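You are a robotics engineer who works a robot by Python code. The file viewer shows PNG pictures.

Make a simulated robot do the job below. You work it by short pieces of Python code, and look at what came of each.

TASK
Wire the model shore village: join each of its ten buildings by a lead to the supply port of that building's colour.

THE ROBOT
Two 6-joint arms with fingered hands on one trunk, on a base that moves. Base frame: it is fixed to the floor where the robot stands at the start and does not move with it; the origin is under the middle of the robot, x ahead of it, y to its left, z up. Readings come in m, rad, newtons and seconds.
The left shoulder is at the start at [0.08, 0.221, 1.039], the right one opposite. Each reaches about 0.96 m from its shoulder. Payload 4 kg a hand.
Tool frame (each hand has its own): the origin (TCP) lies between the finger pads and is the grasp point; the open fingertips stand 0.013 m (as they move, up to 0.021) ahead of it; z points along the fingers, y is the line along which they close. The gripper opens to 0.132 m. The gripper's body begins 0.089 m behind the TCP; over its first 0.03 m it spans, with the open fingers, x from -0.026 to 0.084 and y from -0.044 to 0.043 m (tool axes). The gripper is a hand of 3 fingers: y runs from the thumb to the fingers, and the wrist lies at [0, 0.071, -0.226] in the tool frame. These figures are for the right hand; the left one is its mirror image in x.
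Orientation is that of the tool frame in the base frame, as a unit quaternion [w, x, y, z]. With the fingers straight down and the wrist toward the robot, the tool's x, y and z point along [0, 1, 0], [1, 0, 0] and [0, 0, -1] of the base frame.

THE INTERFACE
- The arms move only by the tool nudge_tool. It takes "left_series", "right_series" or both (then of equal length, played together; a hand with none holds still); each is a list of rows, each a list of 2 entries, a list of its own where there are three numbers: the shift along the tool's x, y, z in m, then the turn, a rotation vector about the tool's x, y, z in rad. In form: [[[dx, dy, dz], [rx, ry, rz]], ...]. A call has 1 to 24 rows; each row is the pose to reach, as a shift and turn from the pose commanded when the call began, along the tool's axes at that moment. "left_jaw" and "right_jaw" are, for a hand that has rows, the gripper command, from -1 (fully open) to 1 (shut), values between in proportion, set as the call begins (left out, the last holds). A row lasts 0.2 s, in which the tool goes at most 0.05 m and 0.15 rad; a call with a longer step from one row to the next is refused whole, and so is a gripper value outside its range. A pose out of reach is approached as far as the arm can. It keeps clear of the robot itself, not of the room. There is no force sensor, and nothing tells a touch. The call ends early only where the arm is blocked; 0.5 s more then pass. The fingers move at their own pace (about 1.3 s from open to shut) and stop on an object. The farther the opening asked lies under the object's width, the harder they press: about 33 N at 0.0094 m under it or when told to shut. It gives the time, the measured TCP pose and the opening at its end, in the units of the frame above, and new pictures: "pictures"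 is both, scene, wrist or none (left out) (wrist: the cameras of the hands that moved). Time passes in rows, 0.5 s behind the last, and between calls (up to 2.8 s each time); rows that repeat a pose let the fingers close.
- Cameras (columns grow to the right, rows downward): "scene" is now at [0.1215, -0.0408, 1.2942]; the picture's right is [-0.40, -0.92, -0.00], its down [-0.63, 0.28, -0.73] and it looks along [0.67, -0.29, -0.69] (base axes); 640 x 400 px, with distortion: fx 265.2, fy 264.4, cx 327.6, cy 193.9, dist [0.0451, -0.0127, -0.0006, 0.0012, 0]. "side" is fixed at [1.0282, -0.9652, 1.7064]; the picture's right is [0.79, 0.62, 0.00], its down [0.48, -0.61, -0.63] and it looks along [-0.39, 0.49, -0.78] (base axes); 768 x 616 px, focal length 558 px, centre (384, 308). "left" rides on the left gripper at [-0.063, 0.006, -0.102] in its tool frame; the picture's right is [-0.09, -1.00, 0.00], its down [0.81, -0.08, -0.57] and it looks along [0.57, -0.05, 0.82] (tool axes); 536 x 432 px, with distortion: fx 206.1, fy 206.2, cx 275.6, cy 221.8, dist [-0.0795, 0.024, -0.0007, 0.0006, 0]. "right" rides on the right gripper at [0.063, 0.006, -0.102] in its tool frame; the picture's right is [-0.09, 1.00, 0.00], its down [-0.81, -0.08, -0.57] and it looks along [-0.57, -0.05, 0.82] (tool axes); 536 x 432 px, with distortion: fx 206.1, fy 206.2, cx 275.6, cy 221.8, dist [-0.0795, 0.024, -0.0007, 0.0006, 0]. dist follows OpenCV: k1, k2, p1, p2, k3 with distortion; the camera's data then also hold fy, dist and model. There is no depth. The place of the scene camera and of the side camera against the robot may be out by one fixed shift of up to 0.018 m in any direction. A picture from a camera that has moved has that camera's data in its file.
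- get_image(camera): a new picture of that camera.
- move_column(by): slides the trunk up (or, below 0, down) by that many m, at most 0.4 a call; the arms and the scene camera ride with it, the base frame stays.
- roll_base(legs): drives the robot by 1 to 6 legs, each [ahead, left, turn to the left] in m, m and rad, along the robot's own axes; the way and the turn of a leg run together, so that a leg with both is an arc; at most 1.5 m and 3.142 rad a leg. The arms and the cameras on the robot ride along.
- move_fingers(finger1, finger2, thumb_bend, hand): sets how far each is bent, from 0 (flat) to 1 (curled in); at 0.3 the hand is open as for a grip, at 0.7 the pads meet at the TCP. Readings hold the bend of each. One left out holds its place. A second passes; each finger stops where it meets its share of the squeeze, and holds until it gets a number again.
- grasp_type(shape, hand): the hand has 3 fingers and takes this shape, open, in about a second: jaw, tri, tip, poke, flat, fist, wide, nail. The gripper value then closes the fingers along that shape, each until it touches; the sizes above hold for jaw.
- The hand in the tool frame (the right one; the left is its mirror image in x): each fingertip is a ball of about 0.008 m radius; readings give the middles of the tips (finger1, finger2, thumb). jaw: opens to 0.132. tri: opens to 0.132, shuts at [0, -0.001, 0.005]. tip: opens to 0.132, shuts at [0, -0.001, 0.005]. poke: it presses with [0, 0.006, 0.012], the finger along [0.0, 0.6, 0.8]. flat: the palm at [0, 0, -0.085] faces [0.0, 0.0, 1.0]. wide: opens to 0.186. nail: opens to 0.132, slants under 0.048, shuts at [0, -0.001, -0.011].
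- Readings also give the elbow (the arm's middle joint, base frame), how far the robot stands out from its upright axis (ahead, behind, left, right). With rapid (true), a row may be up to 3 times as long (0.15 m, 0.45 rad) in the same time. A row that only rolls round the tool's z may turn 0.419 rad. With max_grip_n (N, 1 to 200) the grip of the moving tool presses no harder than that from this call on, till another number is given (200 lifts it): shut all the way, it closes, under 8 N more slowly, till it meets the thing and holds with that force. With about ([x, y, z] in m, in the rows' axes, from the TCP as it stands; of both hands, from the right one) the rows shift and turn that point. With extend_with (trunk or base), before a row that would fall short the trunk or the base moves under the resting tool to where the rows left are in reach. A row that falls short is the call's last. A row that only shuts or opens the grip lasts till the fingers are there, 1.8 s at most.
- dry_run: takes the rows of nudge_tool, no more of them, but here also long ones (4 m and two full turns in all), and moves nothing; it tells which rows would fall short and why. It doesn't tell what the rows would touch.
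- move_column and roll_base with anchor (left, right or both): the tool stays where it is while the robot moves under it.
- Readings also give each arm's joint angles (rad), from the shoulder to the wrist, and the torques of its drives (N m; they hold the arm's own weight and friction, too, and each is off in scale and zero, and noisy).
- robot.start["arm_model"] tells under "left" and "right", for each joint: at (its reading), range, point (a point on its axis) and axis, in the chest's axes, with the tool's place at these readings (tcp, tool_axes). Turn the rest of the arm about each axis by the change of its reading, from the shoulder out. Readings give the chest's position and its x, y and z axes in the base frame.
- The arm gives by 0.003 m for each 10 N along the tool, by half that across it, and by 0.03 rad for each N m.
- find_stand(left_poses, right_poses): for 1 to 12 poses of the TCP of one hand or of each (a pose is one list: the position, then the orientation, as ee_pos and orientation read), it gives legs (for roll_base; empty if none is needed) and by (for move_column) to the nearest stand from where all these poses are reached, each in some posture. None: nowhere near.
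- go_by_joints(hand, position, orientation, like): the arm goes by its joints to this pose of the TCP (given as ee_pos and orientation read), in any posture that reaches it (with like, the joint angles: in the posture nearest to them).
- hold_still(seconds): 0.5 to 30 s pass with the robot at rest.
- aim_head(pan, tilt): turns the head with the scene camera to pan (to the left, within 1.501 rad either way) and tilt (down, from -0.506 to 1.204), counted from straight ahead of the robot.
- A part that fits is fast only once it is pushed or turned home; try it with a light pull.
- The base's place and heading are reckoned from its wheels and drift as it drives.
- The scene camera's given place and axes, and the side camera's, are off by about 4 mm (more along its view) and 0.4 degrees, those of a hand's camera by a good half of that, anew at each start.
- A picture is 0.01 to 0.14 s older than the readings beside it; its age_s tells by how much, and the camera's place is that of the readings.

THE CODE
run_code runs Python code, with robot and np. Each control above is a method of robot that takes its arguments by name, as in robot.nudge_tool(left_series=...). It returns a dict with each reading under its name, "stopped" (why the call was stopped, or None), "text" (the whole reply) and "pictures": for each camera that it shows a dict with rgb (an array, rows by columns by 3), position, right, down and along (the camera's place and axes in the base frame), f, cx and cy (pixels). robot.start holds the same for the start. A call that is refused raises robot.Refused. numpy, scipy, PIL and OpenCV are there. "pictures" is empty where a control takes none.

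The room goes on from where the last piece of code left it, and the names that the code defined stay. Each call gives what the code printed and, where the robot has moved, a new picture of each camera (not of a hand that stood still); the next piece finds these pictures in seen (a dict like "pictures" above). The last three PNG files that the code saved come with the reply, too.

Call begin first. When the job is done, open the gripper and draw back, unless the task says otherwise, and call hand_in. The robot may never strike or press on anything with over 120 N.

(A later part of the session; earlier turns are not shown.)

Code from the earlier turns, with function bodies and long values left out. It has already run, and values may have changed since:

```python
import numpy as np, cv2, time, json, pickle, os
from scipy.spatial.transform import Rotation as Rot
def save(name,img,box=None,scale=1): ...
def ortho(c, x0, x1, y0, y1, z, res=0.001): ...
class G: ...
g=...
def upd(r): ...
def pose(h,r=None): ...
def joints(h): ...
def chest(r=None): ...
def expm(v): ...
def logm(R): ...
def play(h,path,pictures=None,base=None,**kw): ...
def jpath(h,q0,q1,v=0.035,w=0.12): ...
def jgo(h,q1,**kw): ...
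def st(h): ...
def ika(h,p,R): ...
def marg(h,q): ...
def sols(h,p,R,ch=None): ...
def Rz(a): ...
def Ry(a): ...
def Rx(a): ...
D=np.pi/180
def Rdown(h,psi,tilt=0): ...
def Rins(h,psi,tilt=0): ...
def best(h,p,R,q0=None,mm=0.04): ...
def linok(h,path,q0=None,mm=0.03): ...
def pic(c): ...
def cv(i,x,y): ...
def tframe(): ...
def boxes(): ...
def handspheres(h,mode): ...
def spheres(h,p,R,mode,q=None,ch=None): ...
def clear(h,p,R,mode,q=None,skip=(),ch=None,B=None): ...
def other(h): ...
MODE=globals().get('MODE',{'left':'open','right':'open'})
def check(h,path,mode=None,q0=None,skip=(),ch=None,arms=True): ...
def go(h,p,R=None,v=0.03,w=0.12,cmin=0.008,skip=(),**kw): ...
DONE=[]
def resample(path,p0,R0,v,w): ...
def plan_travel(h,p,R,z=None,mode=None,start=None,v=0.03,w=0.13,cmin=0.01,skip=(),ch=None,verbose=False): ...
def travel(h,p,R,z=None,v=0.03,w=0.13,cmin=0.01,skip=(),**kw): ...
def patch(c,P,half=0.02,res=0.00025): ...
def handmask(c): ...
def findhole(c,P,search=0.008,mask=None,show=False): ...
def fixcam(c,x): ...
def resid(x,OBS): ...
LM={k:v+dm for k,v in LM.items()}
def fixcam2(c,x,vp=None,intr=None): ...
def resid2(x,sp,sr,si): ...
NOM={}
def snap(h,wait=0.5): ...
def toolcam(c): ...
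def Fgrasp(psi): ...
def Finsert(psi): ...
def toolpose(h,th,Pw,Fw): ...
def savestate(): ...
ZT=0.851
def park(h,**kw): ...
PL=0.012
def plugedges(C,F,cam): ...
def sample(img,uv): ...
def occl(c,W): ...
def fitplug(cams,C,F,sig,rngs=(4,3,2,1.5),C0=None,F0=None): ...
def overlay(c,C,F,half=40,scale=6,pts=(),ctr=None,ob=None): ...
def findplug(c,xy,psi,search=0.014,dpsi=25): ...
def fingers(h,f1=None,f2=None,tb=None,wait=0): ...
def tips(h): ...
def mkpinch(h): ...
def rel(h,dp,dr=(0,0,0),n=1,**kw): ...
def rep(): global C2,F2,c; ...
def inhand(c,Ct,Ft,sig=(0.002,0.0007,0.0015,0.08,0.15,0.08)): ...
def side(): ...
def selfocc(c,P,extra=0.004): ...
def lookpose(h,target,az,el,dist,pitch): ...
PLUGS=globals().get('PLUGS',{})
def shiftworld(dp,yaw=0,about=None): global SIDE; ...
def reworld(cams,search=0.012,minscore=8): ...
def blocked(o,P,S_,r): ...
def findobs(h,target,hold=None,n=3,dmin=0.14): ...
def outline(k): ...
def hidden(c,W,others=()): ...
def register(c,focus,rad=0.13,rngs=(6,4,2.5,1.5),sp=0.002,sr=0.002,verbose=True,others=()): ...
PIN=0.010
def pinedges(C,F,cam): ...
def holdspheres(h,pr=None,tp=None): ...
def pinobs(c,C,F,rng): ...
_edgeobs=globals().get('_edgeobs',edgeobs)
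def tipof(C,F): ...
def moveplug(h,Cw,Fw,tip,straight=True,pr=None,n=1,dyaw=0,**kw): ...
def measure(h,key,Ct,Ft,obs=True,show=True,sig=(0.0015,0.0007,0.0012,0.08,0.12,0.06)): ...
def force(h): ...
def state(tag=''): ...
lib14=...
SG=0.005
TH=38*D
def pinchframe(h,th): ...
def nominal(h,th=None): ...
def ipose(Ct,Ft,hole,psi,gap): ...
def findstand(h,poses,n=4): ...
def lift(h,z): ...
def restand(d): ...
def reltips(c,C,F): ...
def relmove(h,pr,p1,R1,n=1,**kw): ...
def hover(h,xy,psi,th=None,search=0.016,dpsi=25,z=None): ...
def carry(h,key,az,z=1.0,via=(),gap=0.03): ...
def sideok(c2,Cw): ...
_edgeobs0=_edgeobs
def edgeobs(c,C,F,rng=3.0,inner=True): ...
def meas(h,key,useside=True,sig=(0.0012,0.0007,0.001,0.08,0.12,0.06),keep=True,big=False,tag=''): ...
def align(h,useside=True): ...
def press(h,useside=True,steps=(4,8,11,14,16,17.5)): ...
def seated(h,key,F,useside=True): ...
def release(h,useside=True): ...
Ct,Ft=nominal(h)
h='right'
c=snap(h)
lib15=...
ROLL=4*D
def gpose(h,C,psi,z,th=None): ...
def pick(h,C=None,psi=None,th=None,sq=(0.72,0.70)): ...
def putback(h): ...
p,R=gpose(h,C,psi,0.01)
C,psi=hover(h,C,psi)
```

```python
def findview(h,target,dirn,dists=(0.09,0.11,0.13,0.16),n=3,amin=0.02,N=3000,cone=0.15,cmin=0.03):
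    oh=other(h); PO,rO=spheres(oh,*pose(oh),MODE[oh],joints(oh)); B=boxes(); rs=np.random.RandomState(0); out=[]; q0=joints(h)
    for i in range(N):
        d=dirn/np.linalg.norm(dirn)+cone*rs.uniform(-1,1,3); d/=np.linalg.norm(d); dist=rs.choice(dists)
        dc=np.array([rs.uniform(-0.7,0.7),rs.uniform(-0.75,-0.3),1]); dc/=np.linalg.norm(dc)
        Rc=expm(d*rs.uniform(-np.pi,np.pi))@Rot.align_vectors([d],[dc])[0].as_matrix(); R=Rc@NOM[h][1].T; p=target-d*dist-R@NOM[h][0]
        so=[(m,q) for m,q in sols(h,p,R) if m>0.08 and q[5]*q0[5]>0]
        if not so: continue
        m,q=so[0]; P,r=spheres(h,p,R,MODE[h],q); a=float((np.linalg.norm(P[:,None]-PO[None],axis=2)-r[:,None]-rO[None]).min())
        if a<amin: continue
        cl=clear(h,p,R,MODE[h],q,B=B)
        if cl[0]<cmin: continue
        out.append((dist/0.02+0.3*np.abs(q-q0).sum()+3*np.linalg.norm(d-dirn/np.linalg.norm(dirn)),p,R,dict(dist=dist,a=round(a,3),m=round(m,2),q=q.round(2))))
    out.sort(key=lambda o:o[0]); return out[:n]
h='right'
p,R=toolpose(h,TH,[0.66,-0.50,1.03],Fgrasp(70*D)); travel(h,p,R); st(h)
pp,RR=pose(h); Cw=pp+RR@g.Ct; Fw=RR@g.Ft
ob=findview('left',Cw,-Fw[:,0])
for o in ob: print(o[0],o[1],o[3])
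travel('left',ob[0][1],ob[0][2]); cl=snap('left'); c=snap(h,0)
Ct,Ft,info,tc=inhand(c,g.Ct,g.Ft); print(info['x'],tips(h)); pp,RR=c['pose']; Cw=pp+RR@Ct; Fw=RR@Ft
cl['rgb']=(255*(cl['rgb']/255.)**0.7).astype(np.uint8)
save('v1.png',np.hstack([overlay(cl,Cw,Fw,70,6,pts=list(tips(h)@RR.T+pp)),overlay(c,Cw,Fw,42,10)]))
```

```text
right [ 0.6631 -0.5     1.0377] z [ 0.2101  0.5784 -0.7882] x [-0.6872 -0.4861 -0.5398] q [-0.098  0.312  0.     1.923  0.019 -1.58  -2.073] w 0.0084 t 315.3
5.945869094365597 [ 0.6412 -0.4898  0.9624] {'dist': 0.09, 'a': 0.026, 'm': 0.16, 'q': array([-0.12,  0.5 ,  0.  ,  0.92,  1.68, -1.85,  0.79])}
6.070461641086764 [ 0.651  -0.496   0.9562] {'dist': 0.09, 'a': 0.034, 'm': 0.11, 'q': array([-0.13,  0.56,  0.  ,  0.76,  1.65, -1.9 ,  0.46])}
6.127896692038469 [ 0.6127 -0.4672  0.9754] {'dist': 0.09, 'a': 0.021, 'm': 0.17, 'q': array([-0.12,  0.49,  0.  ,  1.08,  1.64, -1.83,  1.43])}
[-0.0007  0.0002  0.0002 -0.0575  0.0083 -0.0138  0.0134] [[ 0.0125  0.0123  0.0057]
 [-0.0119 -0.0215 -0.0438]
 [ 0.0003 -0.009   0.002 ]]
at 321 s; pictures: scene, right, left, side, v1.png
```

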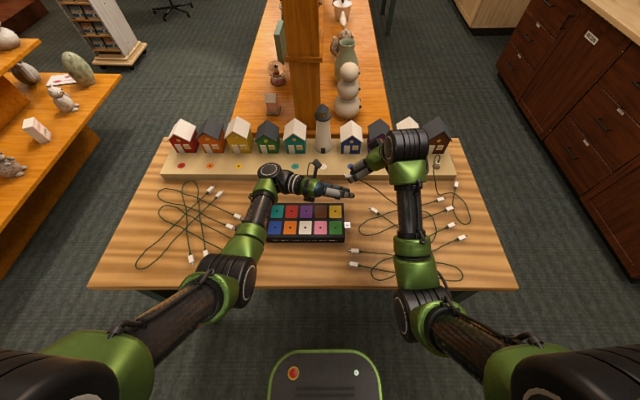

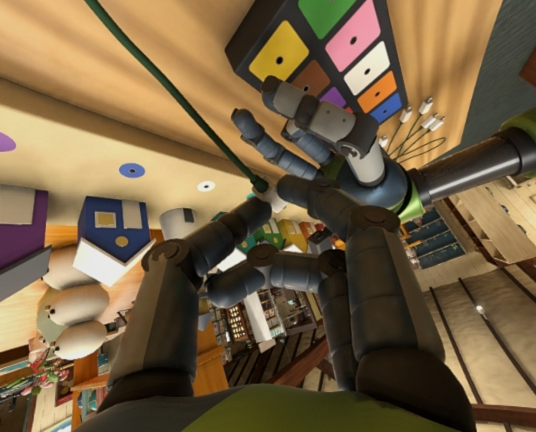

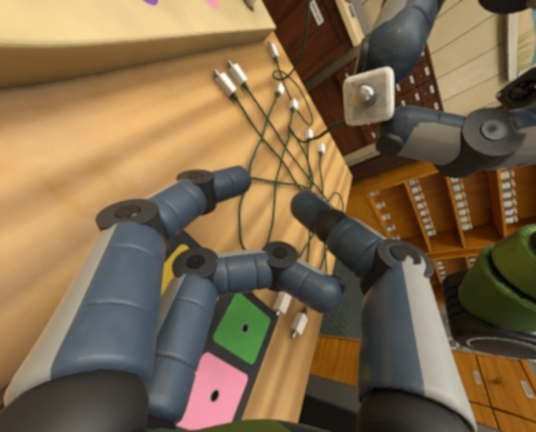

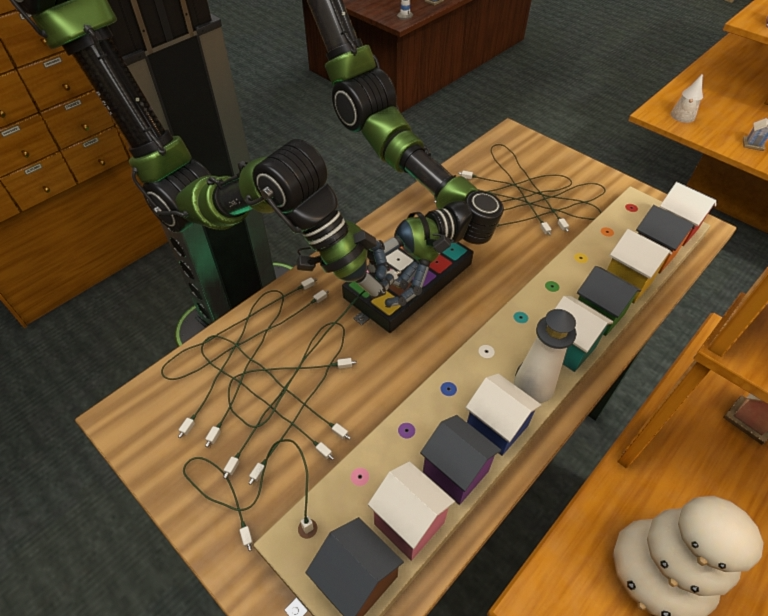

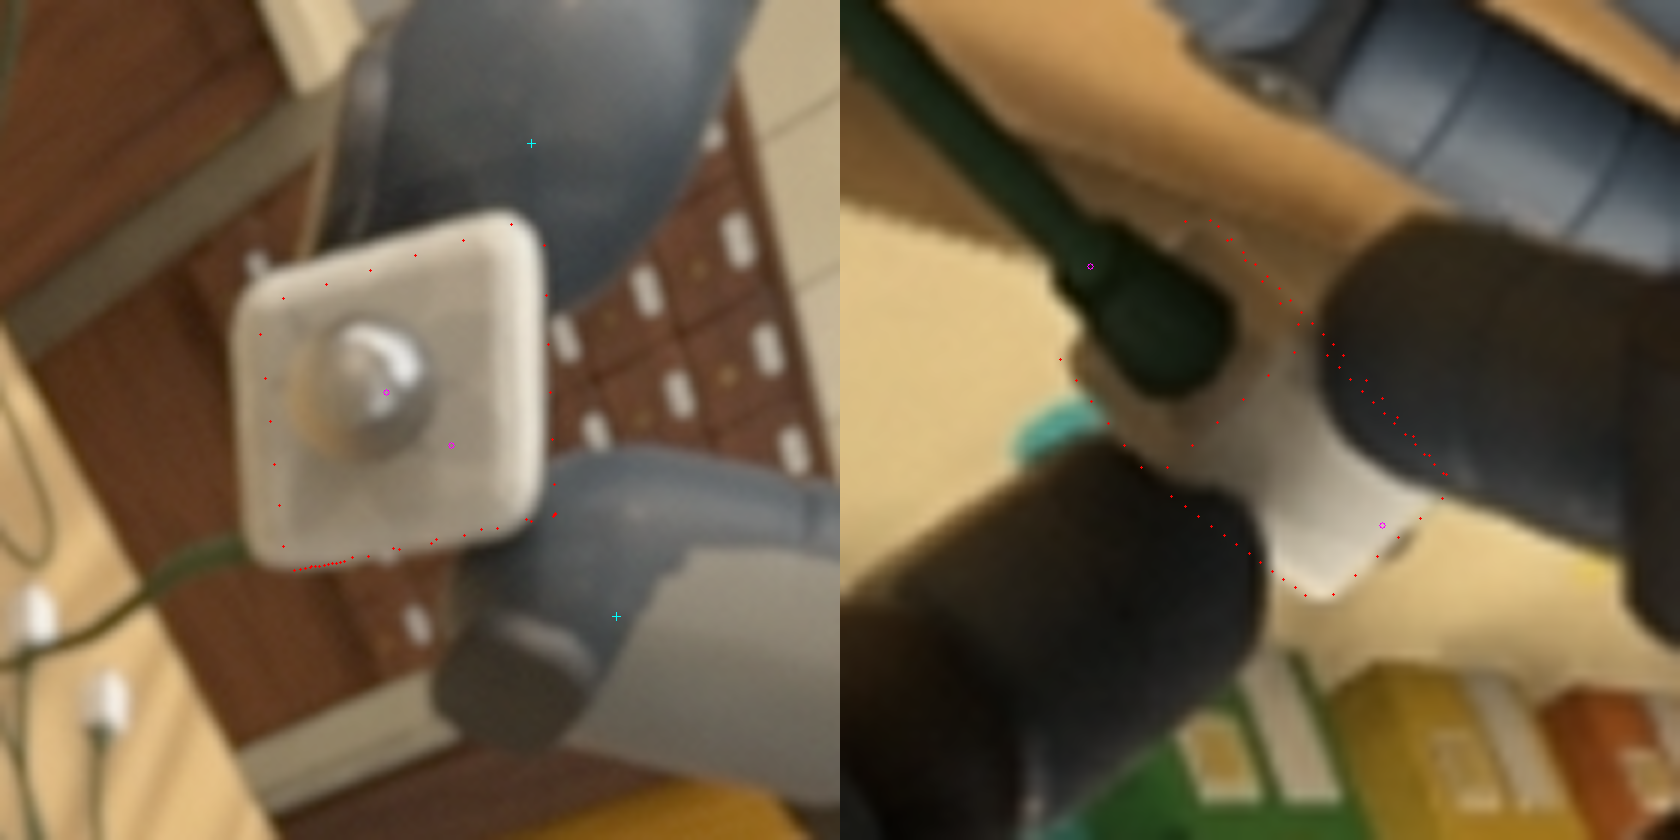

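```python
lib16 = r'''
ROLL=5*D; TB=0.675; FO=0.625; GAPT=0.0162
def gpose(h,C,psi,z,th=None):
    """z: height of the thumb tip's middle over the table"""
    F=Fgrasp(psi); sb=1 if h=='right' else -1; P=np.array([C[0],C[1],0])-SG*F[:,0]+sb*GAPT*F[:,1]; P[2]=ZT+z
    pt,Fp=pinchframe(h,th or TH); R=F@Rx(-ROLL*sb)@Fp.T
    return P-R@np.array([0,-0.014,0.0037]),R
def nominal(h,th=None):
    pt,Fp=pinchframe(h,th or TH); sb=1 if h=='right' else -1; Fp=Fp@Rx(ROLL*sb)
    return np.array([0.006*sb,-0.004,0.0045])+Fp@[SG,0,0.0045],Fp
def hover(h,xy,psi,th=None,search=0.016,dpsi=25,z=None):
    fingers(h,FO,None,TB)
    travel(h,*gpose(h,xy,psi,0.055,th),z=z); c=snap(h)
    C,psi,F,info=findplug(c,xy,psi,search,dpsi); print('plug',C,round(psi/D,1),'rms %.2f score %.0f'%(info['rms'],info['score']))
    g.pk=dict(h=h,C=C,psi=psi,th=th or TH); g.im=overlay(c,C,F,45,5); return C,psi
def pick(h,C=None,psi=None,th=None,sq=0.76):
    C=g.pk['C'] if C is None else C; psi=g.pk['psi'] if psi is None else psi; th=th or g.pk['th']; ims=[g.im]; sb=1 if h=='right' else -1
    go(h,*gpose(h,C,psi,0.027,th),v=0.015,cmin=0.002); c=snap(h)
    C1,psi1,F,info=findplug(c,C,psi,0.004,6); psi=psi+0.5*((psi1-psi+np.pi)%(2*np.pi)-np.pi); C=0.3*C+0.7*C1
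    p,R=gpose(h,C,psi,0.0107,th); cl=clear(h,p,R,'pinch',skip=('table',))
    if cl[0]<0.002: raise RuntimeError('grasp too close: %s'%(cl,))
    relmove(h,c['pose'],p,R,n=3)
    for it in range(3):
        c=snap(h); C1,F1,info=fitplug([c],C,Fgrasp(psi),[0.0015,0.0015,0.0002,0.01,0.01,0.03],rngs=(3,2,1.5)); t=reltips(c,C1,F1)
        ea=t[1,0]+SG; eb=t[1,1]-sb*GAPT; ez=-t[1,2]-0.0048
        print('tips',(t*1000).round(1).tolist(),'err',round(ea*1000,1),round(eb*1000,1),round(ez*1000,1))
        if abs(ea)<0.002 and abs(eb)<0.0015 and ez<0.0007: break
        if it<2: rel(h,-ea*F1[:,0]-eb*F1[:,1]-np.array([0,0,max(0,min(ez,0.0012))]))
    fingers(h,sq,None,None,wait=0.5); c=snap(h,0); C2,F2,info=fitplug([c],C1,F1,[0.002,0.002,0.0003,0.1,0.03,0.1],rngs=(3,2,1.5))
    print('closed tips',(reltips(c,C2,F2)*1000).round(1).tolist(),(info['x'][3:6]/D).round(1)); ims.append(overlay(c,C2,F2,45,5))
    rel(h,[0,0,0.045],n=5); c=snap(h)
    Ct,Ft=nominal(h,th); Ct,Ft,info,tc=inhand(c,Ct,Ft,(0.002,0.0015,0.0015,0.1,0.15,0.1)); tp=tips(h)
    print('held: gap %.1f'%(1000*np.linalg.norm(tp[0]-tp[2])),'dev',(info['x'][:3]*1000).round(1),(info['x'][3:6]/D).round(1),'rms %.2f'%info['rms'],'tips',(((tp-Ct)@Ft)[[0,2]]*1000).round(1).tolist(),tp[[0,2]].tolist())
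    ims.append(overlay(tc,Ct,Ft,45,5)); save('p.png',np.hstack(ims)); g.Ct,g.Ft=Ct,Ft; g.h=h
def putdown(h,xy,psi):
    Fw=Fgrasp(psi); R=Fw@g.Ft.T; p=np.array([xy[0],xy[1],ZT+0.008])-R@g.Ct
    travel(h,p+[0,0,0.03],R); rel(h,[0,0,-0.03],n=4); fingers(h,FO,None,0.66); rel(h,[0,0,0.04],n=4)
'''
open('/workdir/lib16.py','w').write(lib16); exec(lib16)
rel('left',[-0.02,0.08,0.0],n=4); park('left')
putdown(h,(0.70,-0.55),55*D)
C,psi=hover(h,(0.70,-0.55),55*D); pick(h)
```

```text
plug [ 0.6857 -0.5335  0.857 ] 63.8 rms 0.99 score 29
tips [[0.4, -21.5, -4.8], [-5.2, 16.1, -4.3]] err -0.2 -0.1 -0.5
closed tips [[-18.3, 5.9, -7.4], [-6.1, 16.8, -3.9]] [-3.7 -0.5 -3.1]
held: gap 18.4 dev [-0.3 -0.1  0.4] [-0.7 -1.1 -1.9] rms 0.69 tips [[-19.9, 2.8, -10.3], [-5.9, 13.7, -5.3]] [[0.0115, -0.0112, -0.009], [0.0002, -0.0164, 0.0045]]
at 343 s; pictures: scene, right, left, side, p.png
```

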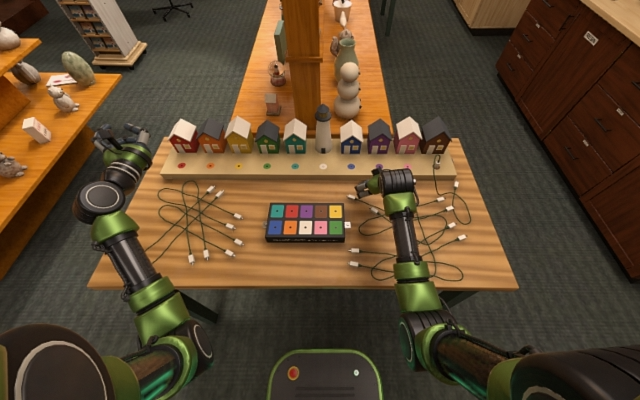

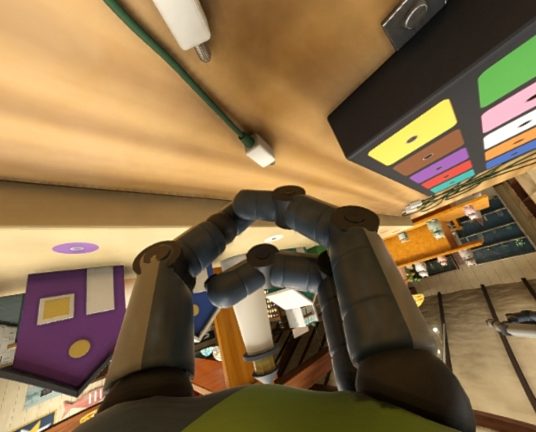

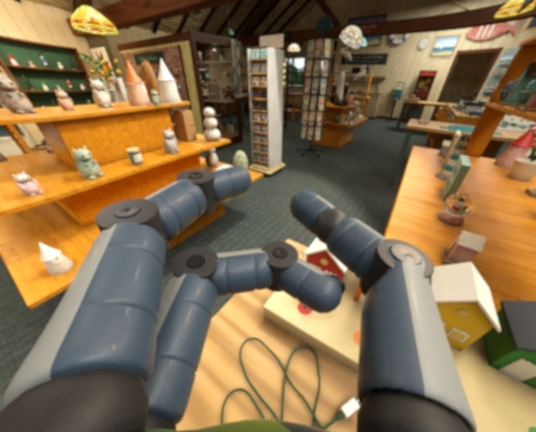

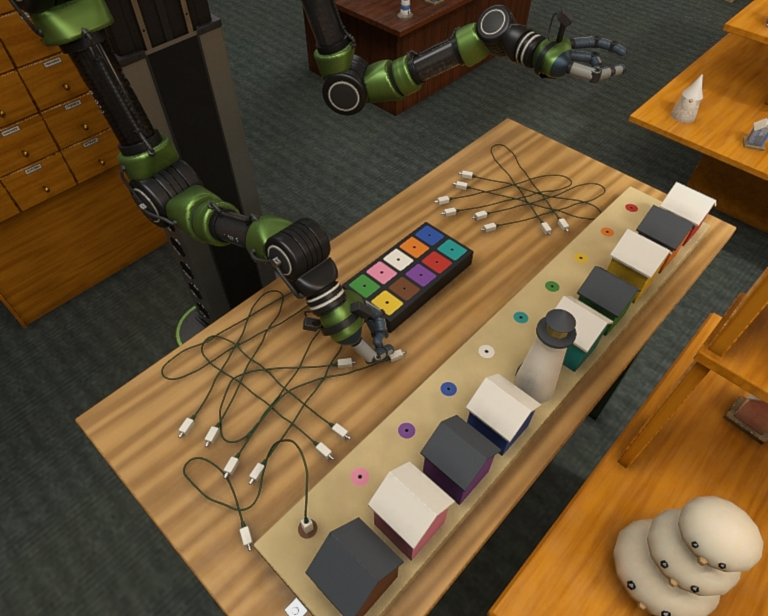

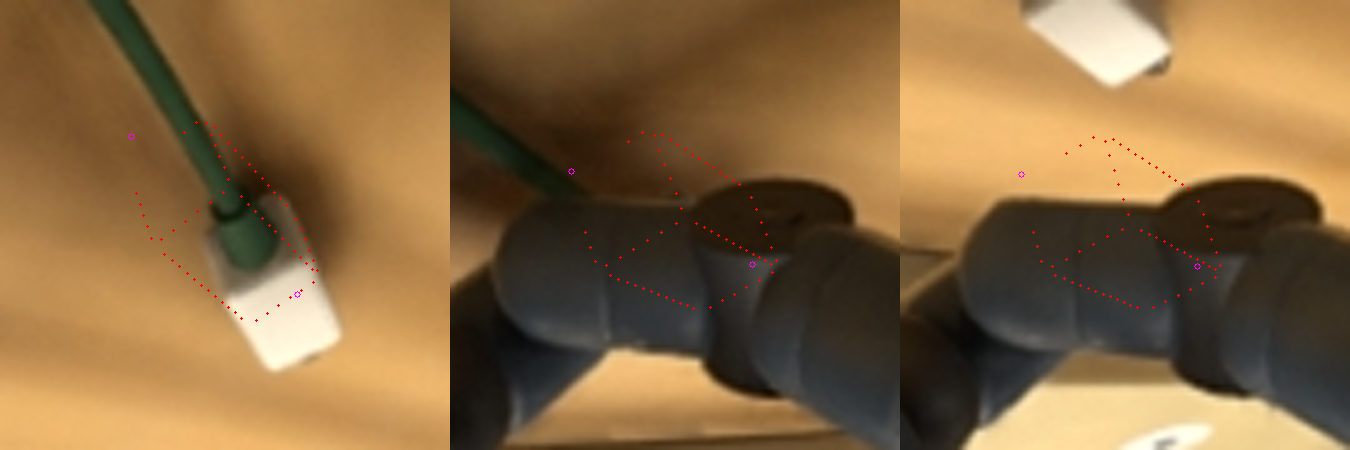

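```python
lib17 = r'''
def hover(h,xy,psi,th=None,search=0.03,dpsi=30,z=None):
    fingers(h,FO,None,TB)
    for it in range(2):
        travel(h,*gpose(h,xy,psi,0.055,th),z=z); c=snap(h)
        C,psi1,F,info=findplug(c,xy,psi,search,dpsi); print('plug',C,round(psi1/D,1),'rms %.2f score %.0f'%(info['rms'],info['score']))
        g.im=overlay(c,C,F,45,5)
        if info['score']<55: save('p.png',g.im); raise RuntimeError('plug not found')
        far=np.linalg.norm(C[:2]-np.array(xy)[:2])>0.012 or abs(psi1-psi)>12*D; xy,psi=C,psi1; search=0.008; dpsi=12; z=None
        if not far: break
    g.pk=dict(h=h,C=C,psi=psi,th=th or TH); return C,psi
'''
open('/workdir/lib17.py','w').write(lib17); exec(lib17)
fingers(h,FO,None,TB,wait=1.0); print(tips(h))
C,psi=hover(h,(0.688,-0.51),70*D,search=0.02); pick(h,sq=0.74)
```

```text
[[ 0.0123  0.0214  0.005 ]
 [-0.0119 -0.0215 -0.0438]
 [ 0.0008 -0.0148  0.0036]]
plug [ 0.6999 -0.521   0.857 ] 61.4 rms 0.76 score 118
plug [ 0.6989 -0.5214  0.857 ] 61.7 rms 0.71 score 107
tips [[0.2, -20.3, -4.3], [-6.6, 17.1, -4.6]] err -1.6 0.9 -0.2
closed tips [[-6.4, -4.3, -4.0], [-5.8, 20.1, -6.8]] [ 4.1  0.1 -1.1]
held: gap 24.6 dev [0.4 0.3 0.8] [ 1.5 -0.9 -8.8] rms 0.40 tips [[-4.6, -12.4, -4.1], [-7.0, 12.1, -5.6]] [[0.0119, 0.0055, 0.0038], [0.0, -0.016, 0.0056]]
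at 356 s; pictures: scene, right, side, p.png
```

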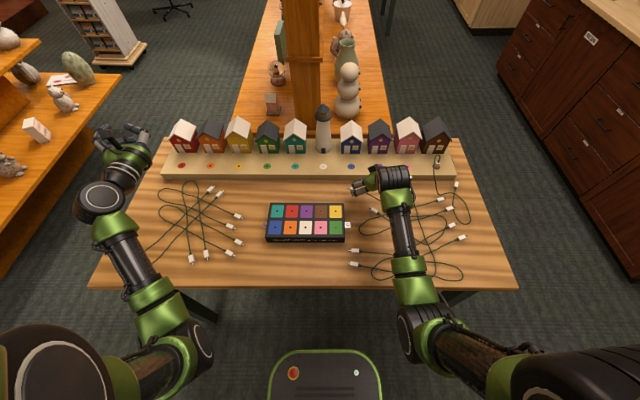

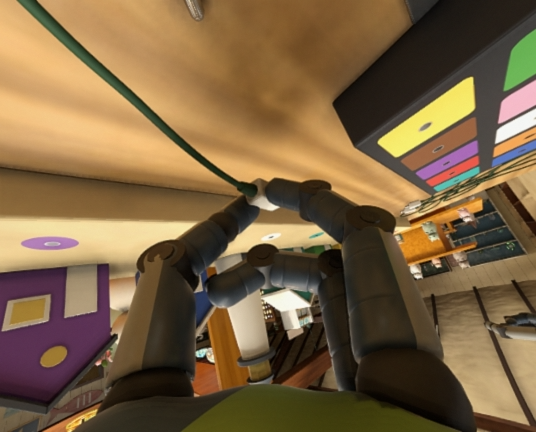

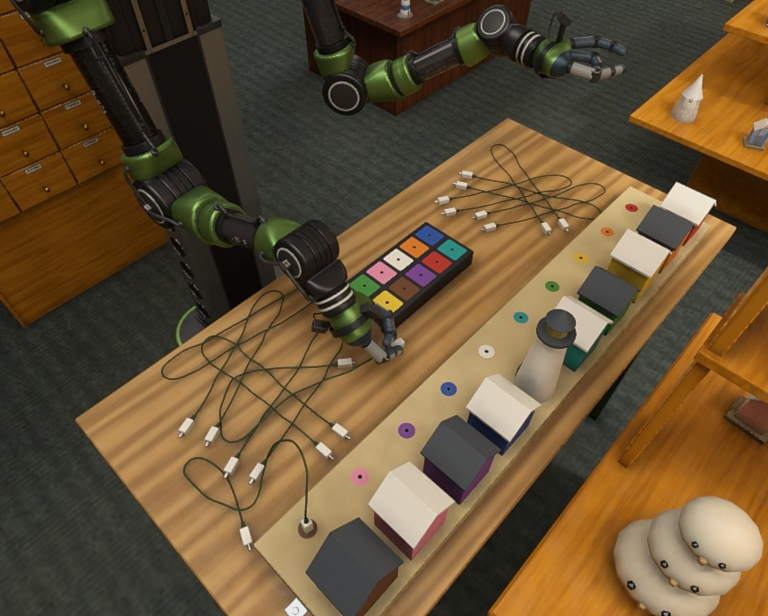

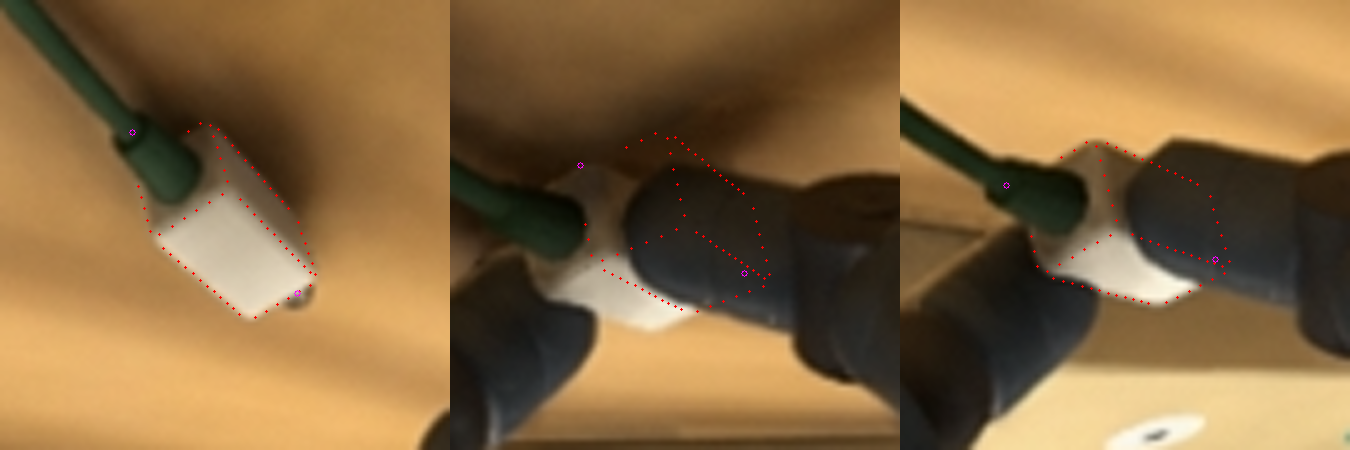

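```python
carry(h,'Hteal',15*D,z=1.0); st(h)
align(h)
```

```text
right [ 0.8316 -0.3337  0.9384] z [ 0.6952  0.3695 -0.6166] x [ 0.7185 -0.3323  0.611 ] q [-0.286  0.536  0.     0.984  1.415 -0.826  0.97 ] w 0.0092 t 364.9
 reg 71 [ 0.3  0.9 -0.5] own [ 1.9  0.3 28.6] [2.5 3.5] rms 0.47 d [-0.7 -0.   0.4] [-0. -4.  3.] tq [27.6  7.4]
 reg 69 [0.7 0.4 0.6] own [ 1.4  1.7 12.6] [2.7 1.3] | +side(21) [ 0.1  1.  13.3] [1.  0.9] rms 0.93 d [-1.1 -0.3 -0.6] [ 1. -1.  0.] tq [28.   6.8]
 reg 80 [ 0.2 -0.1  0.4] own [-0.4  1.5  4.1] [1.3 2. ] | +side(23) [-0.6  1.2  4.4] [1.4 1.9] rms 0.84 d [-0.7 -0.1 -0.3] [ 0. -1.  1.] tq [28.1  8. ]
 reg 83 [0.9 0.7 0.8] own [0.7 0.2 4.3] [1.3 1.6] | +side(22) [0.9 0.4 4.2] [1.6 1.9] rms 0.78 d [-0.4  0.1  0.1] [-0. -2.  1.] tq [29.   7.4]
 reg 83 [0.2 1.1 1.4] own [0.1 0.  3.7] [-0.8 -1.3] | +side(18) [0.2 0.3 3.3] [-0.7 -1.2] rms 0.73 d [ 0.3  0.  -0. ] [-2.  1. -1.] tq [28.3  6.4]
at 379 s; pictures: scene, right, side, m.png
```

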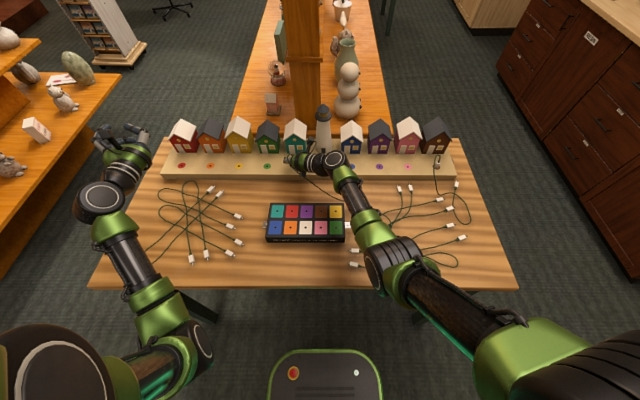

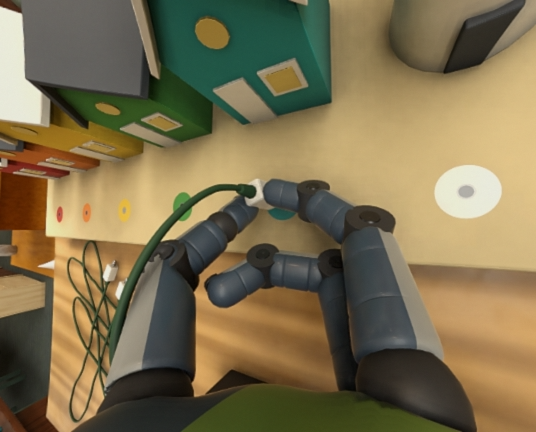

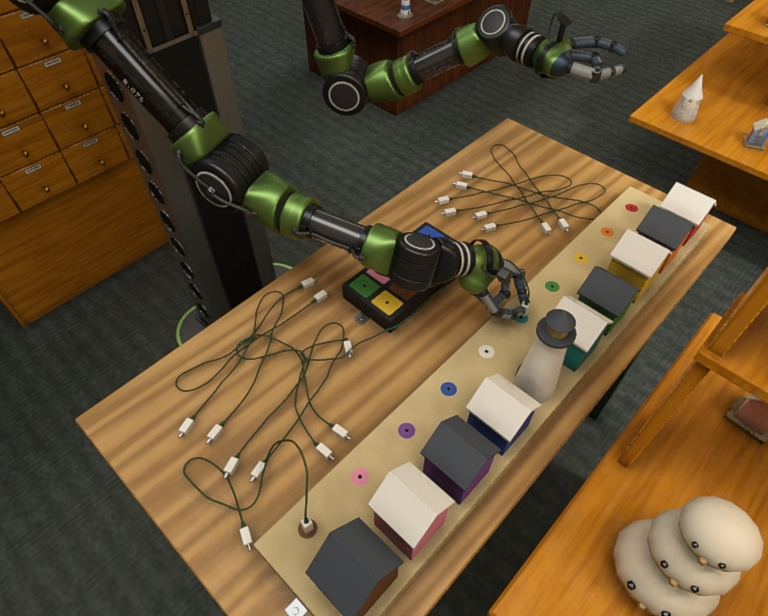

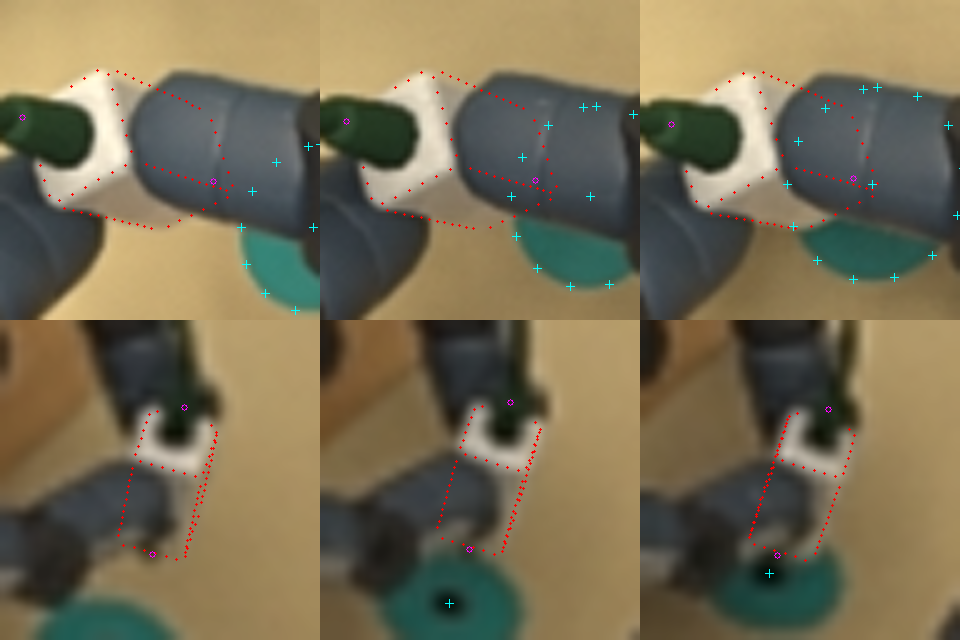

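```python
ok=press(h); print(ok)
if ok: release(h)
```

```text
4.0 reg 78 [1.1 0.2 1. ] own [ 0.2  0.4 -2. ] [ 0.6 -0.2] | +side(21) [ 0.5  1.2 -2.8] [0.7 0.4] rms 0.63 d [0.1 0.7 0.4] [-3. -2.  1.] tq [25.5  6.2]
      hand sank -2.7
 8.0 reg 76 [-0.   0.4  0.9] own [-0.   0.1 -4. ] [ 0.8 -1.3] | +side(23) [ 0.3  1.1 -4.4] [1.3 0. ] rms 0.63 d [-0.2  1.   0.4] [ 0. -2.  1.] tq [23.1  4.2]
      hand sank -4.7
11.0 reg 77 [1.2 0.7 0.7] own [ 0.1  0.5 -4.9] [-0.9 -1.3] | +side(22) [ 0.4  1.1 -5.2] [-0.3 -0.3] rms 0.60 d [-0.6  1.3  0.3] [-3. -0.  1.] tq [22.2  3.3]
      hand sank -5.8
14.0 reg 78 [0.7 0.4 0.2] own [ 0.3  0.3 -5.7] [ 0.7 -1.3] | +side(20) [ 0.5  0.9 -6. ] [ 0.8 -0.4] rms 0.59 d [-1.   1.5  0.3] [-2. -1.  0.] tq [18.5  2.4]
      hand sank -7.1
16.0 reg 79 [0.8 1.  1.1] own [ 0.4  0.3 -9.5] [ 1.1 -0.6] | +side(22) [ 0.7  0.9 -9.9] [1.4 0.2] rms 0.63 d [-0.9  1.5  0.3] [-3. -2.  1.] tq [20.3  2.9]
      hand sank -10.9
True
seated Hteal tip [ 0.6  0.3 -9.2] lean [5.6 2.1] rms 0.67 reg 109
at 390 s; pictures: scene, right, side, m.png, s.png
```

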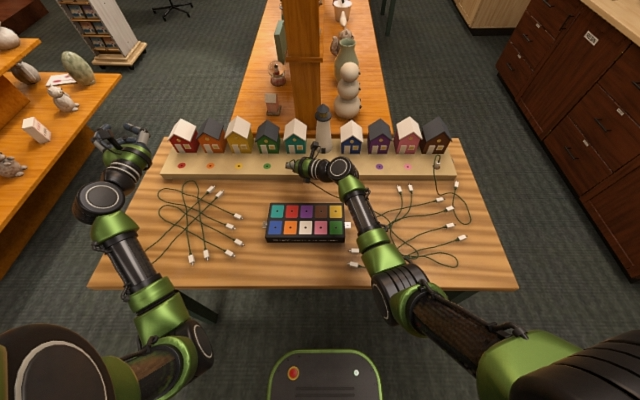

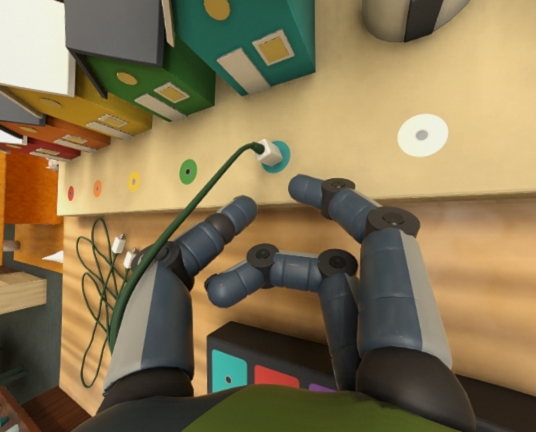

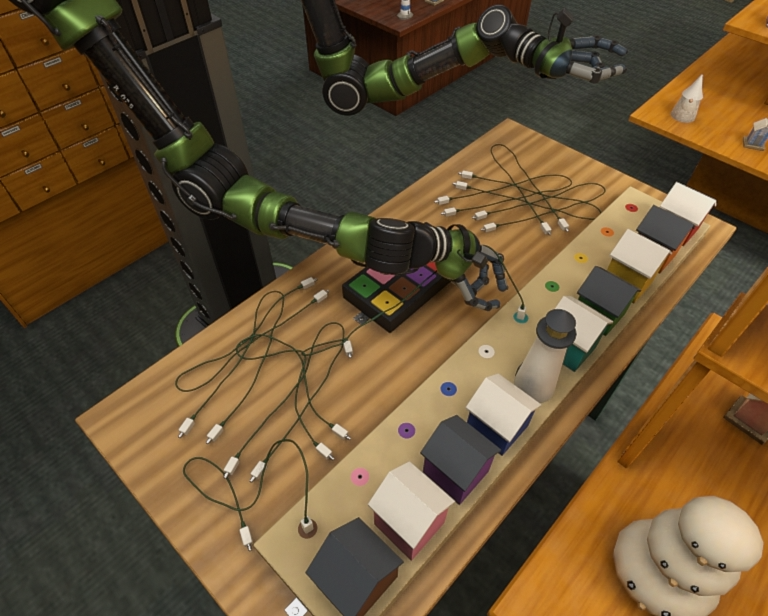

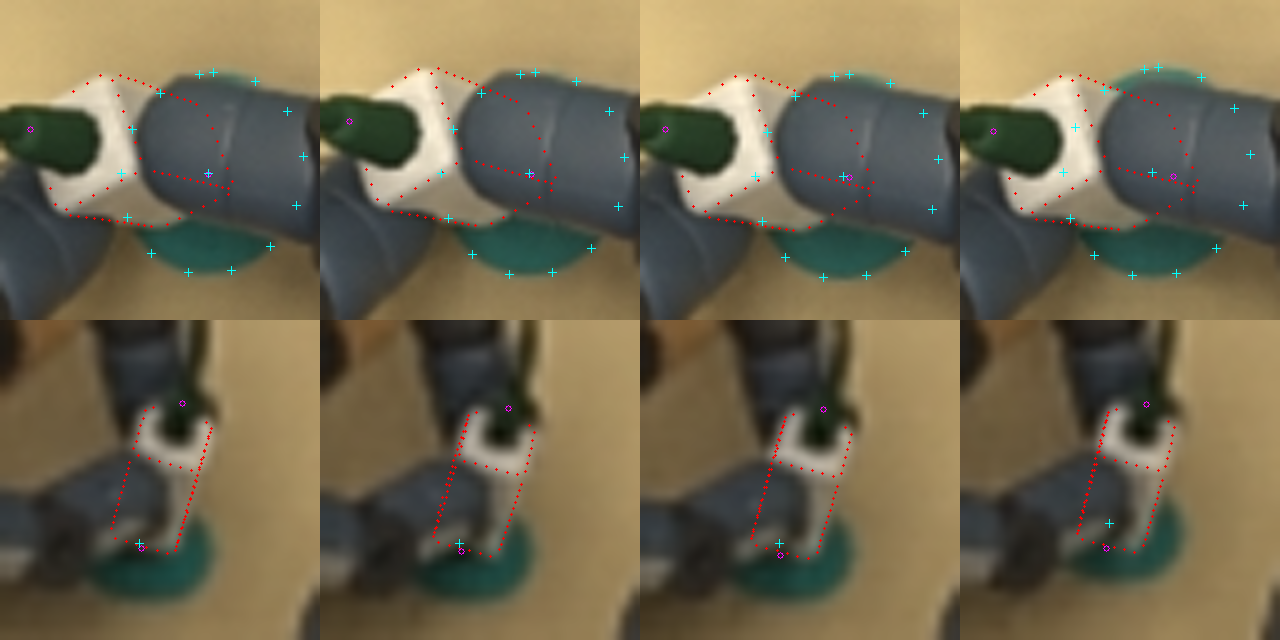

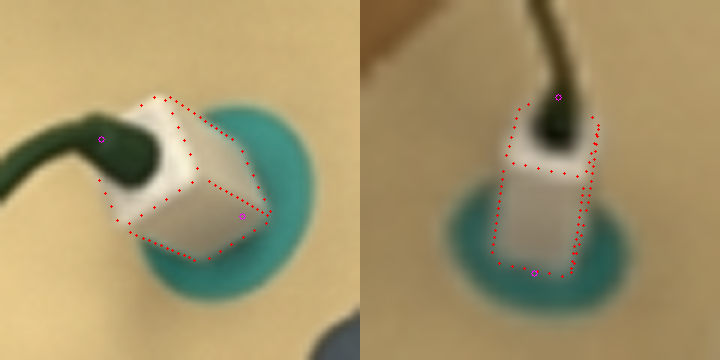

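```python
rel(h,[0.0,-0.05,0.0],n=4); a1=pic(h)['rgb']
rel(h,[0.0,-0.05,0.0],n=4); a2=pic(h)['rgb']
save('v1.png',np.hstack([a1,a2]))
```

```text
at 393 s; pictures: scene, right, side, v1.png
```

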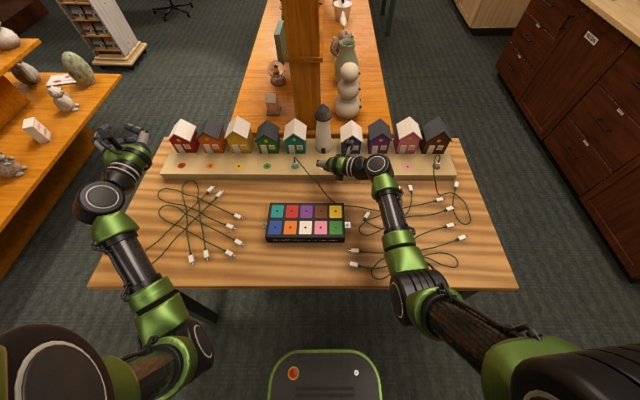

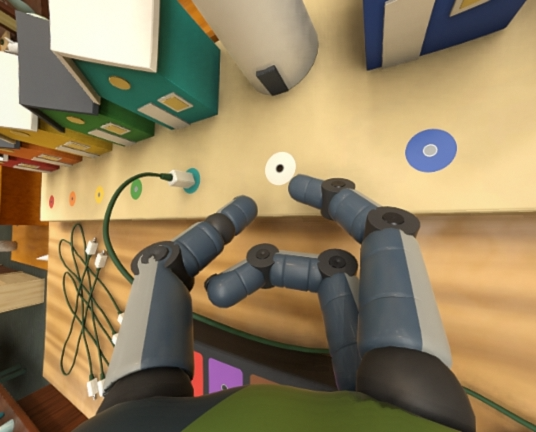

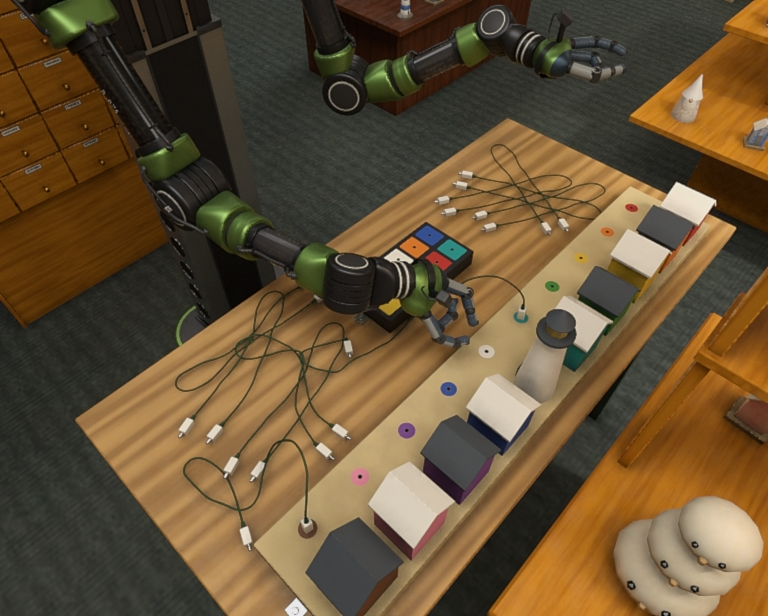

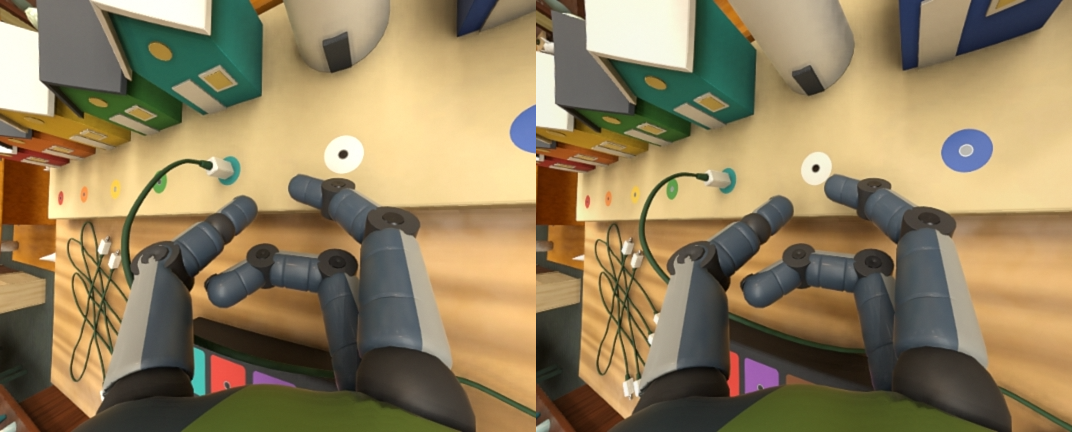

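```python
lib18 = r'''
def grid(im,x0,x1,y0,y1,res,step=0.05):
    im=np.ascontiguousarray(im)
    for x in np.arange(np.ceil(x0/step)*step,x1,step):
        i=int((x1-x)/res); cv2.line(im,(0,i),(8,i),(0,0,255),1); cv2.putText(im,'%.2f'%x,(10,i+4),cv2.FONT_HERSHEY_SIMPLEX,0.38,(0,0,255),1)
    for y in np.arange(np.ceil(y0/step)*step,y1,step):
        j=int((y1-y)/res); cv2.line(im,(j,0),(j,8),(0,0,255),1); cv2.putText(im,'%.2f'%y,(j-18,20),cv2.FONT_HERSHEY_SIMPLEX,0.38,(0,0,255),1)
    return im
def top(c,x0,x1,y0,y1,res=0.0006,z=None): return grid(ortho(c,x0,x1,y0,y1,ZT+0.008 if z is None else z,res),x0,x1,y0,y1,res)
def survey(h,xy,z=1.0,az=None,pitch=60):
    for a in ([az] if az is not None else [0,-20,20,-40,40]):
        for pt in (pitch,50,40):
            R=Rins(h,a*D,pt*D); p=np.array([xy[0]-0.03*np.cos(a*D),xy[1]-0.03*np.sin(a*D),z]); path,k=plan_travel(h,p,R,cmin=0.03)
            if path: play(h,path); return snap(h)
    raise RuntimeError('no survey pose')
'''
open('/workdir/lib18.py','w').write(lib18); exec(lib18)
lift(h,1.0); c=survey(h,(0.54,-0.66),0.98)
save('v1.png',top(c,0.38,0.80,-0.95,-0.42,0.0005))
```

```text
at 397 s; pictures: scene, right, side, v1.png
```

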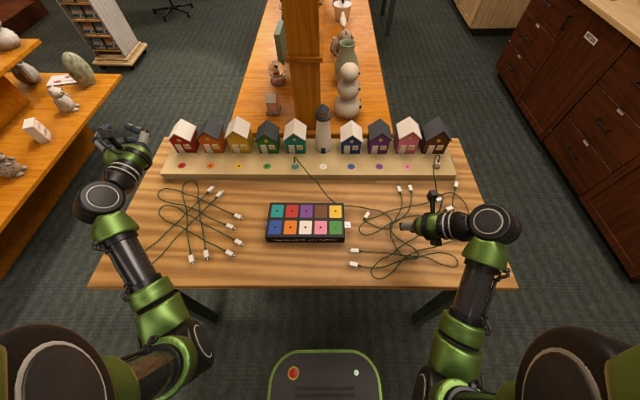

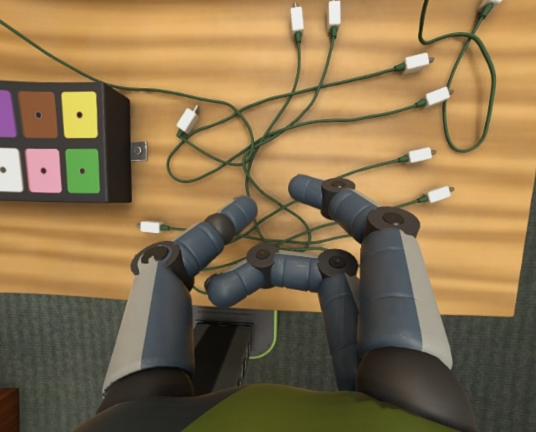

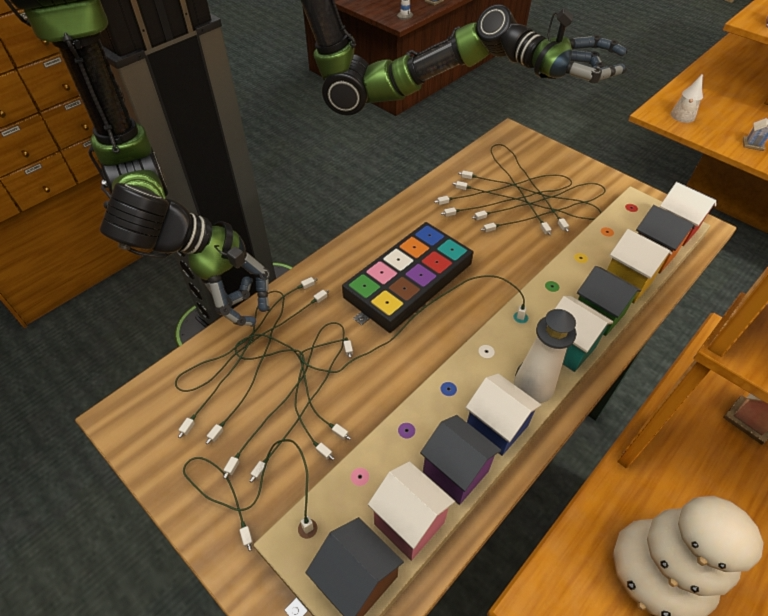

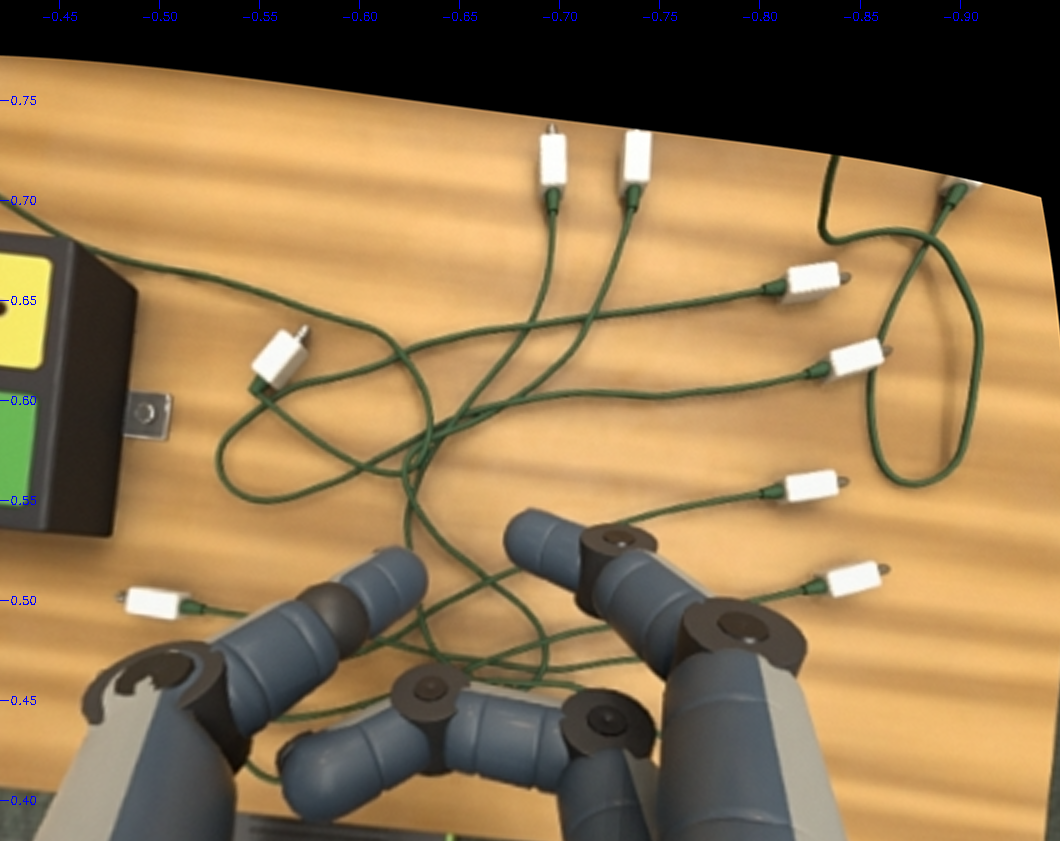

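```python
vs=[]
for p,az,pt in (([0.525,-0.63,0.895],0,60),([0.46,-0.64,0.895],0,60),([0.53,-0.66,0.89],35,50)):
    travel(h,p,Rins(h,az*D,pt*D)); vs.append(snap(h))
save('v1.png',np.hstack([top(vs[0],0.50,0.66,-0.72,-0.53,0.00025,ZT+0.004),top(vs[1],0.42,0.58,-0.73,-0.54,0.00025,ZT+0.004)]))
save('v2.png',vs[2]['rgb'],(130,0,430,200),4)
```

```text
Traceback (most recent call last):
  File "code58", line 4, in <module>
    travel(h,p,Rins(h,az*D,pt*D)); vs.append(snap(h))
    ~~~~~~^^^^^^^^^^^^^^^^^^^^^^^
RuntimeError: no travel: [(-0.12, (0.0279, 'table', 14), 0.328), (-0.251, (0.0279, 'table', 14), 0.328), (-0.306, (0.0279, 'table', 14), 0.328), (-0.344, (0.0279, 'table', 14), 0.327), (-0.362, (0.0279, 'table', 14), 0.328)]
at 401 s; pictures: scene, right, side
```

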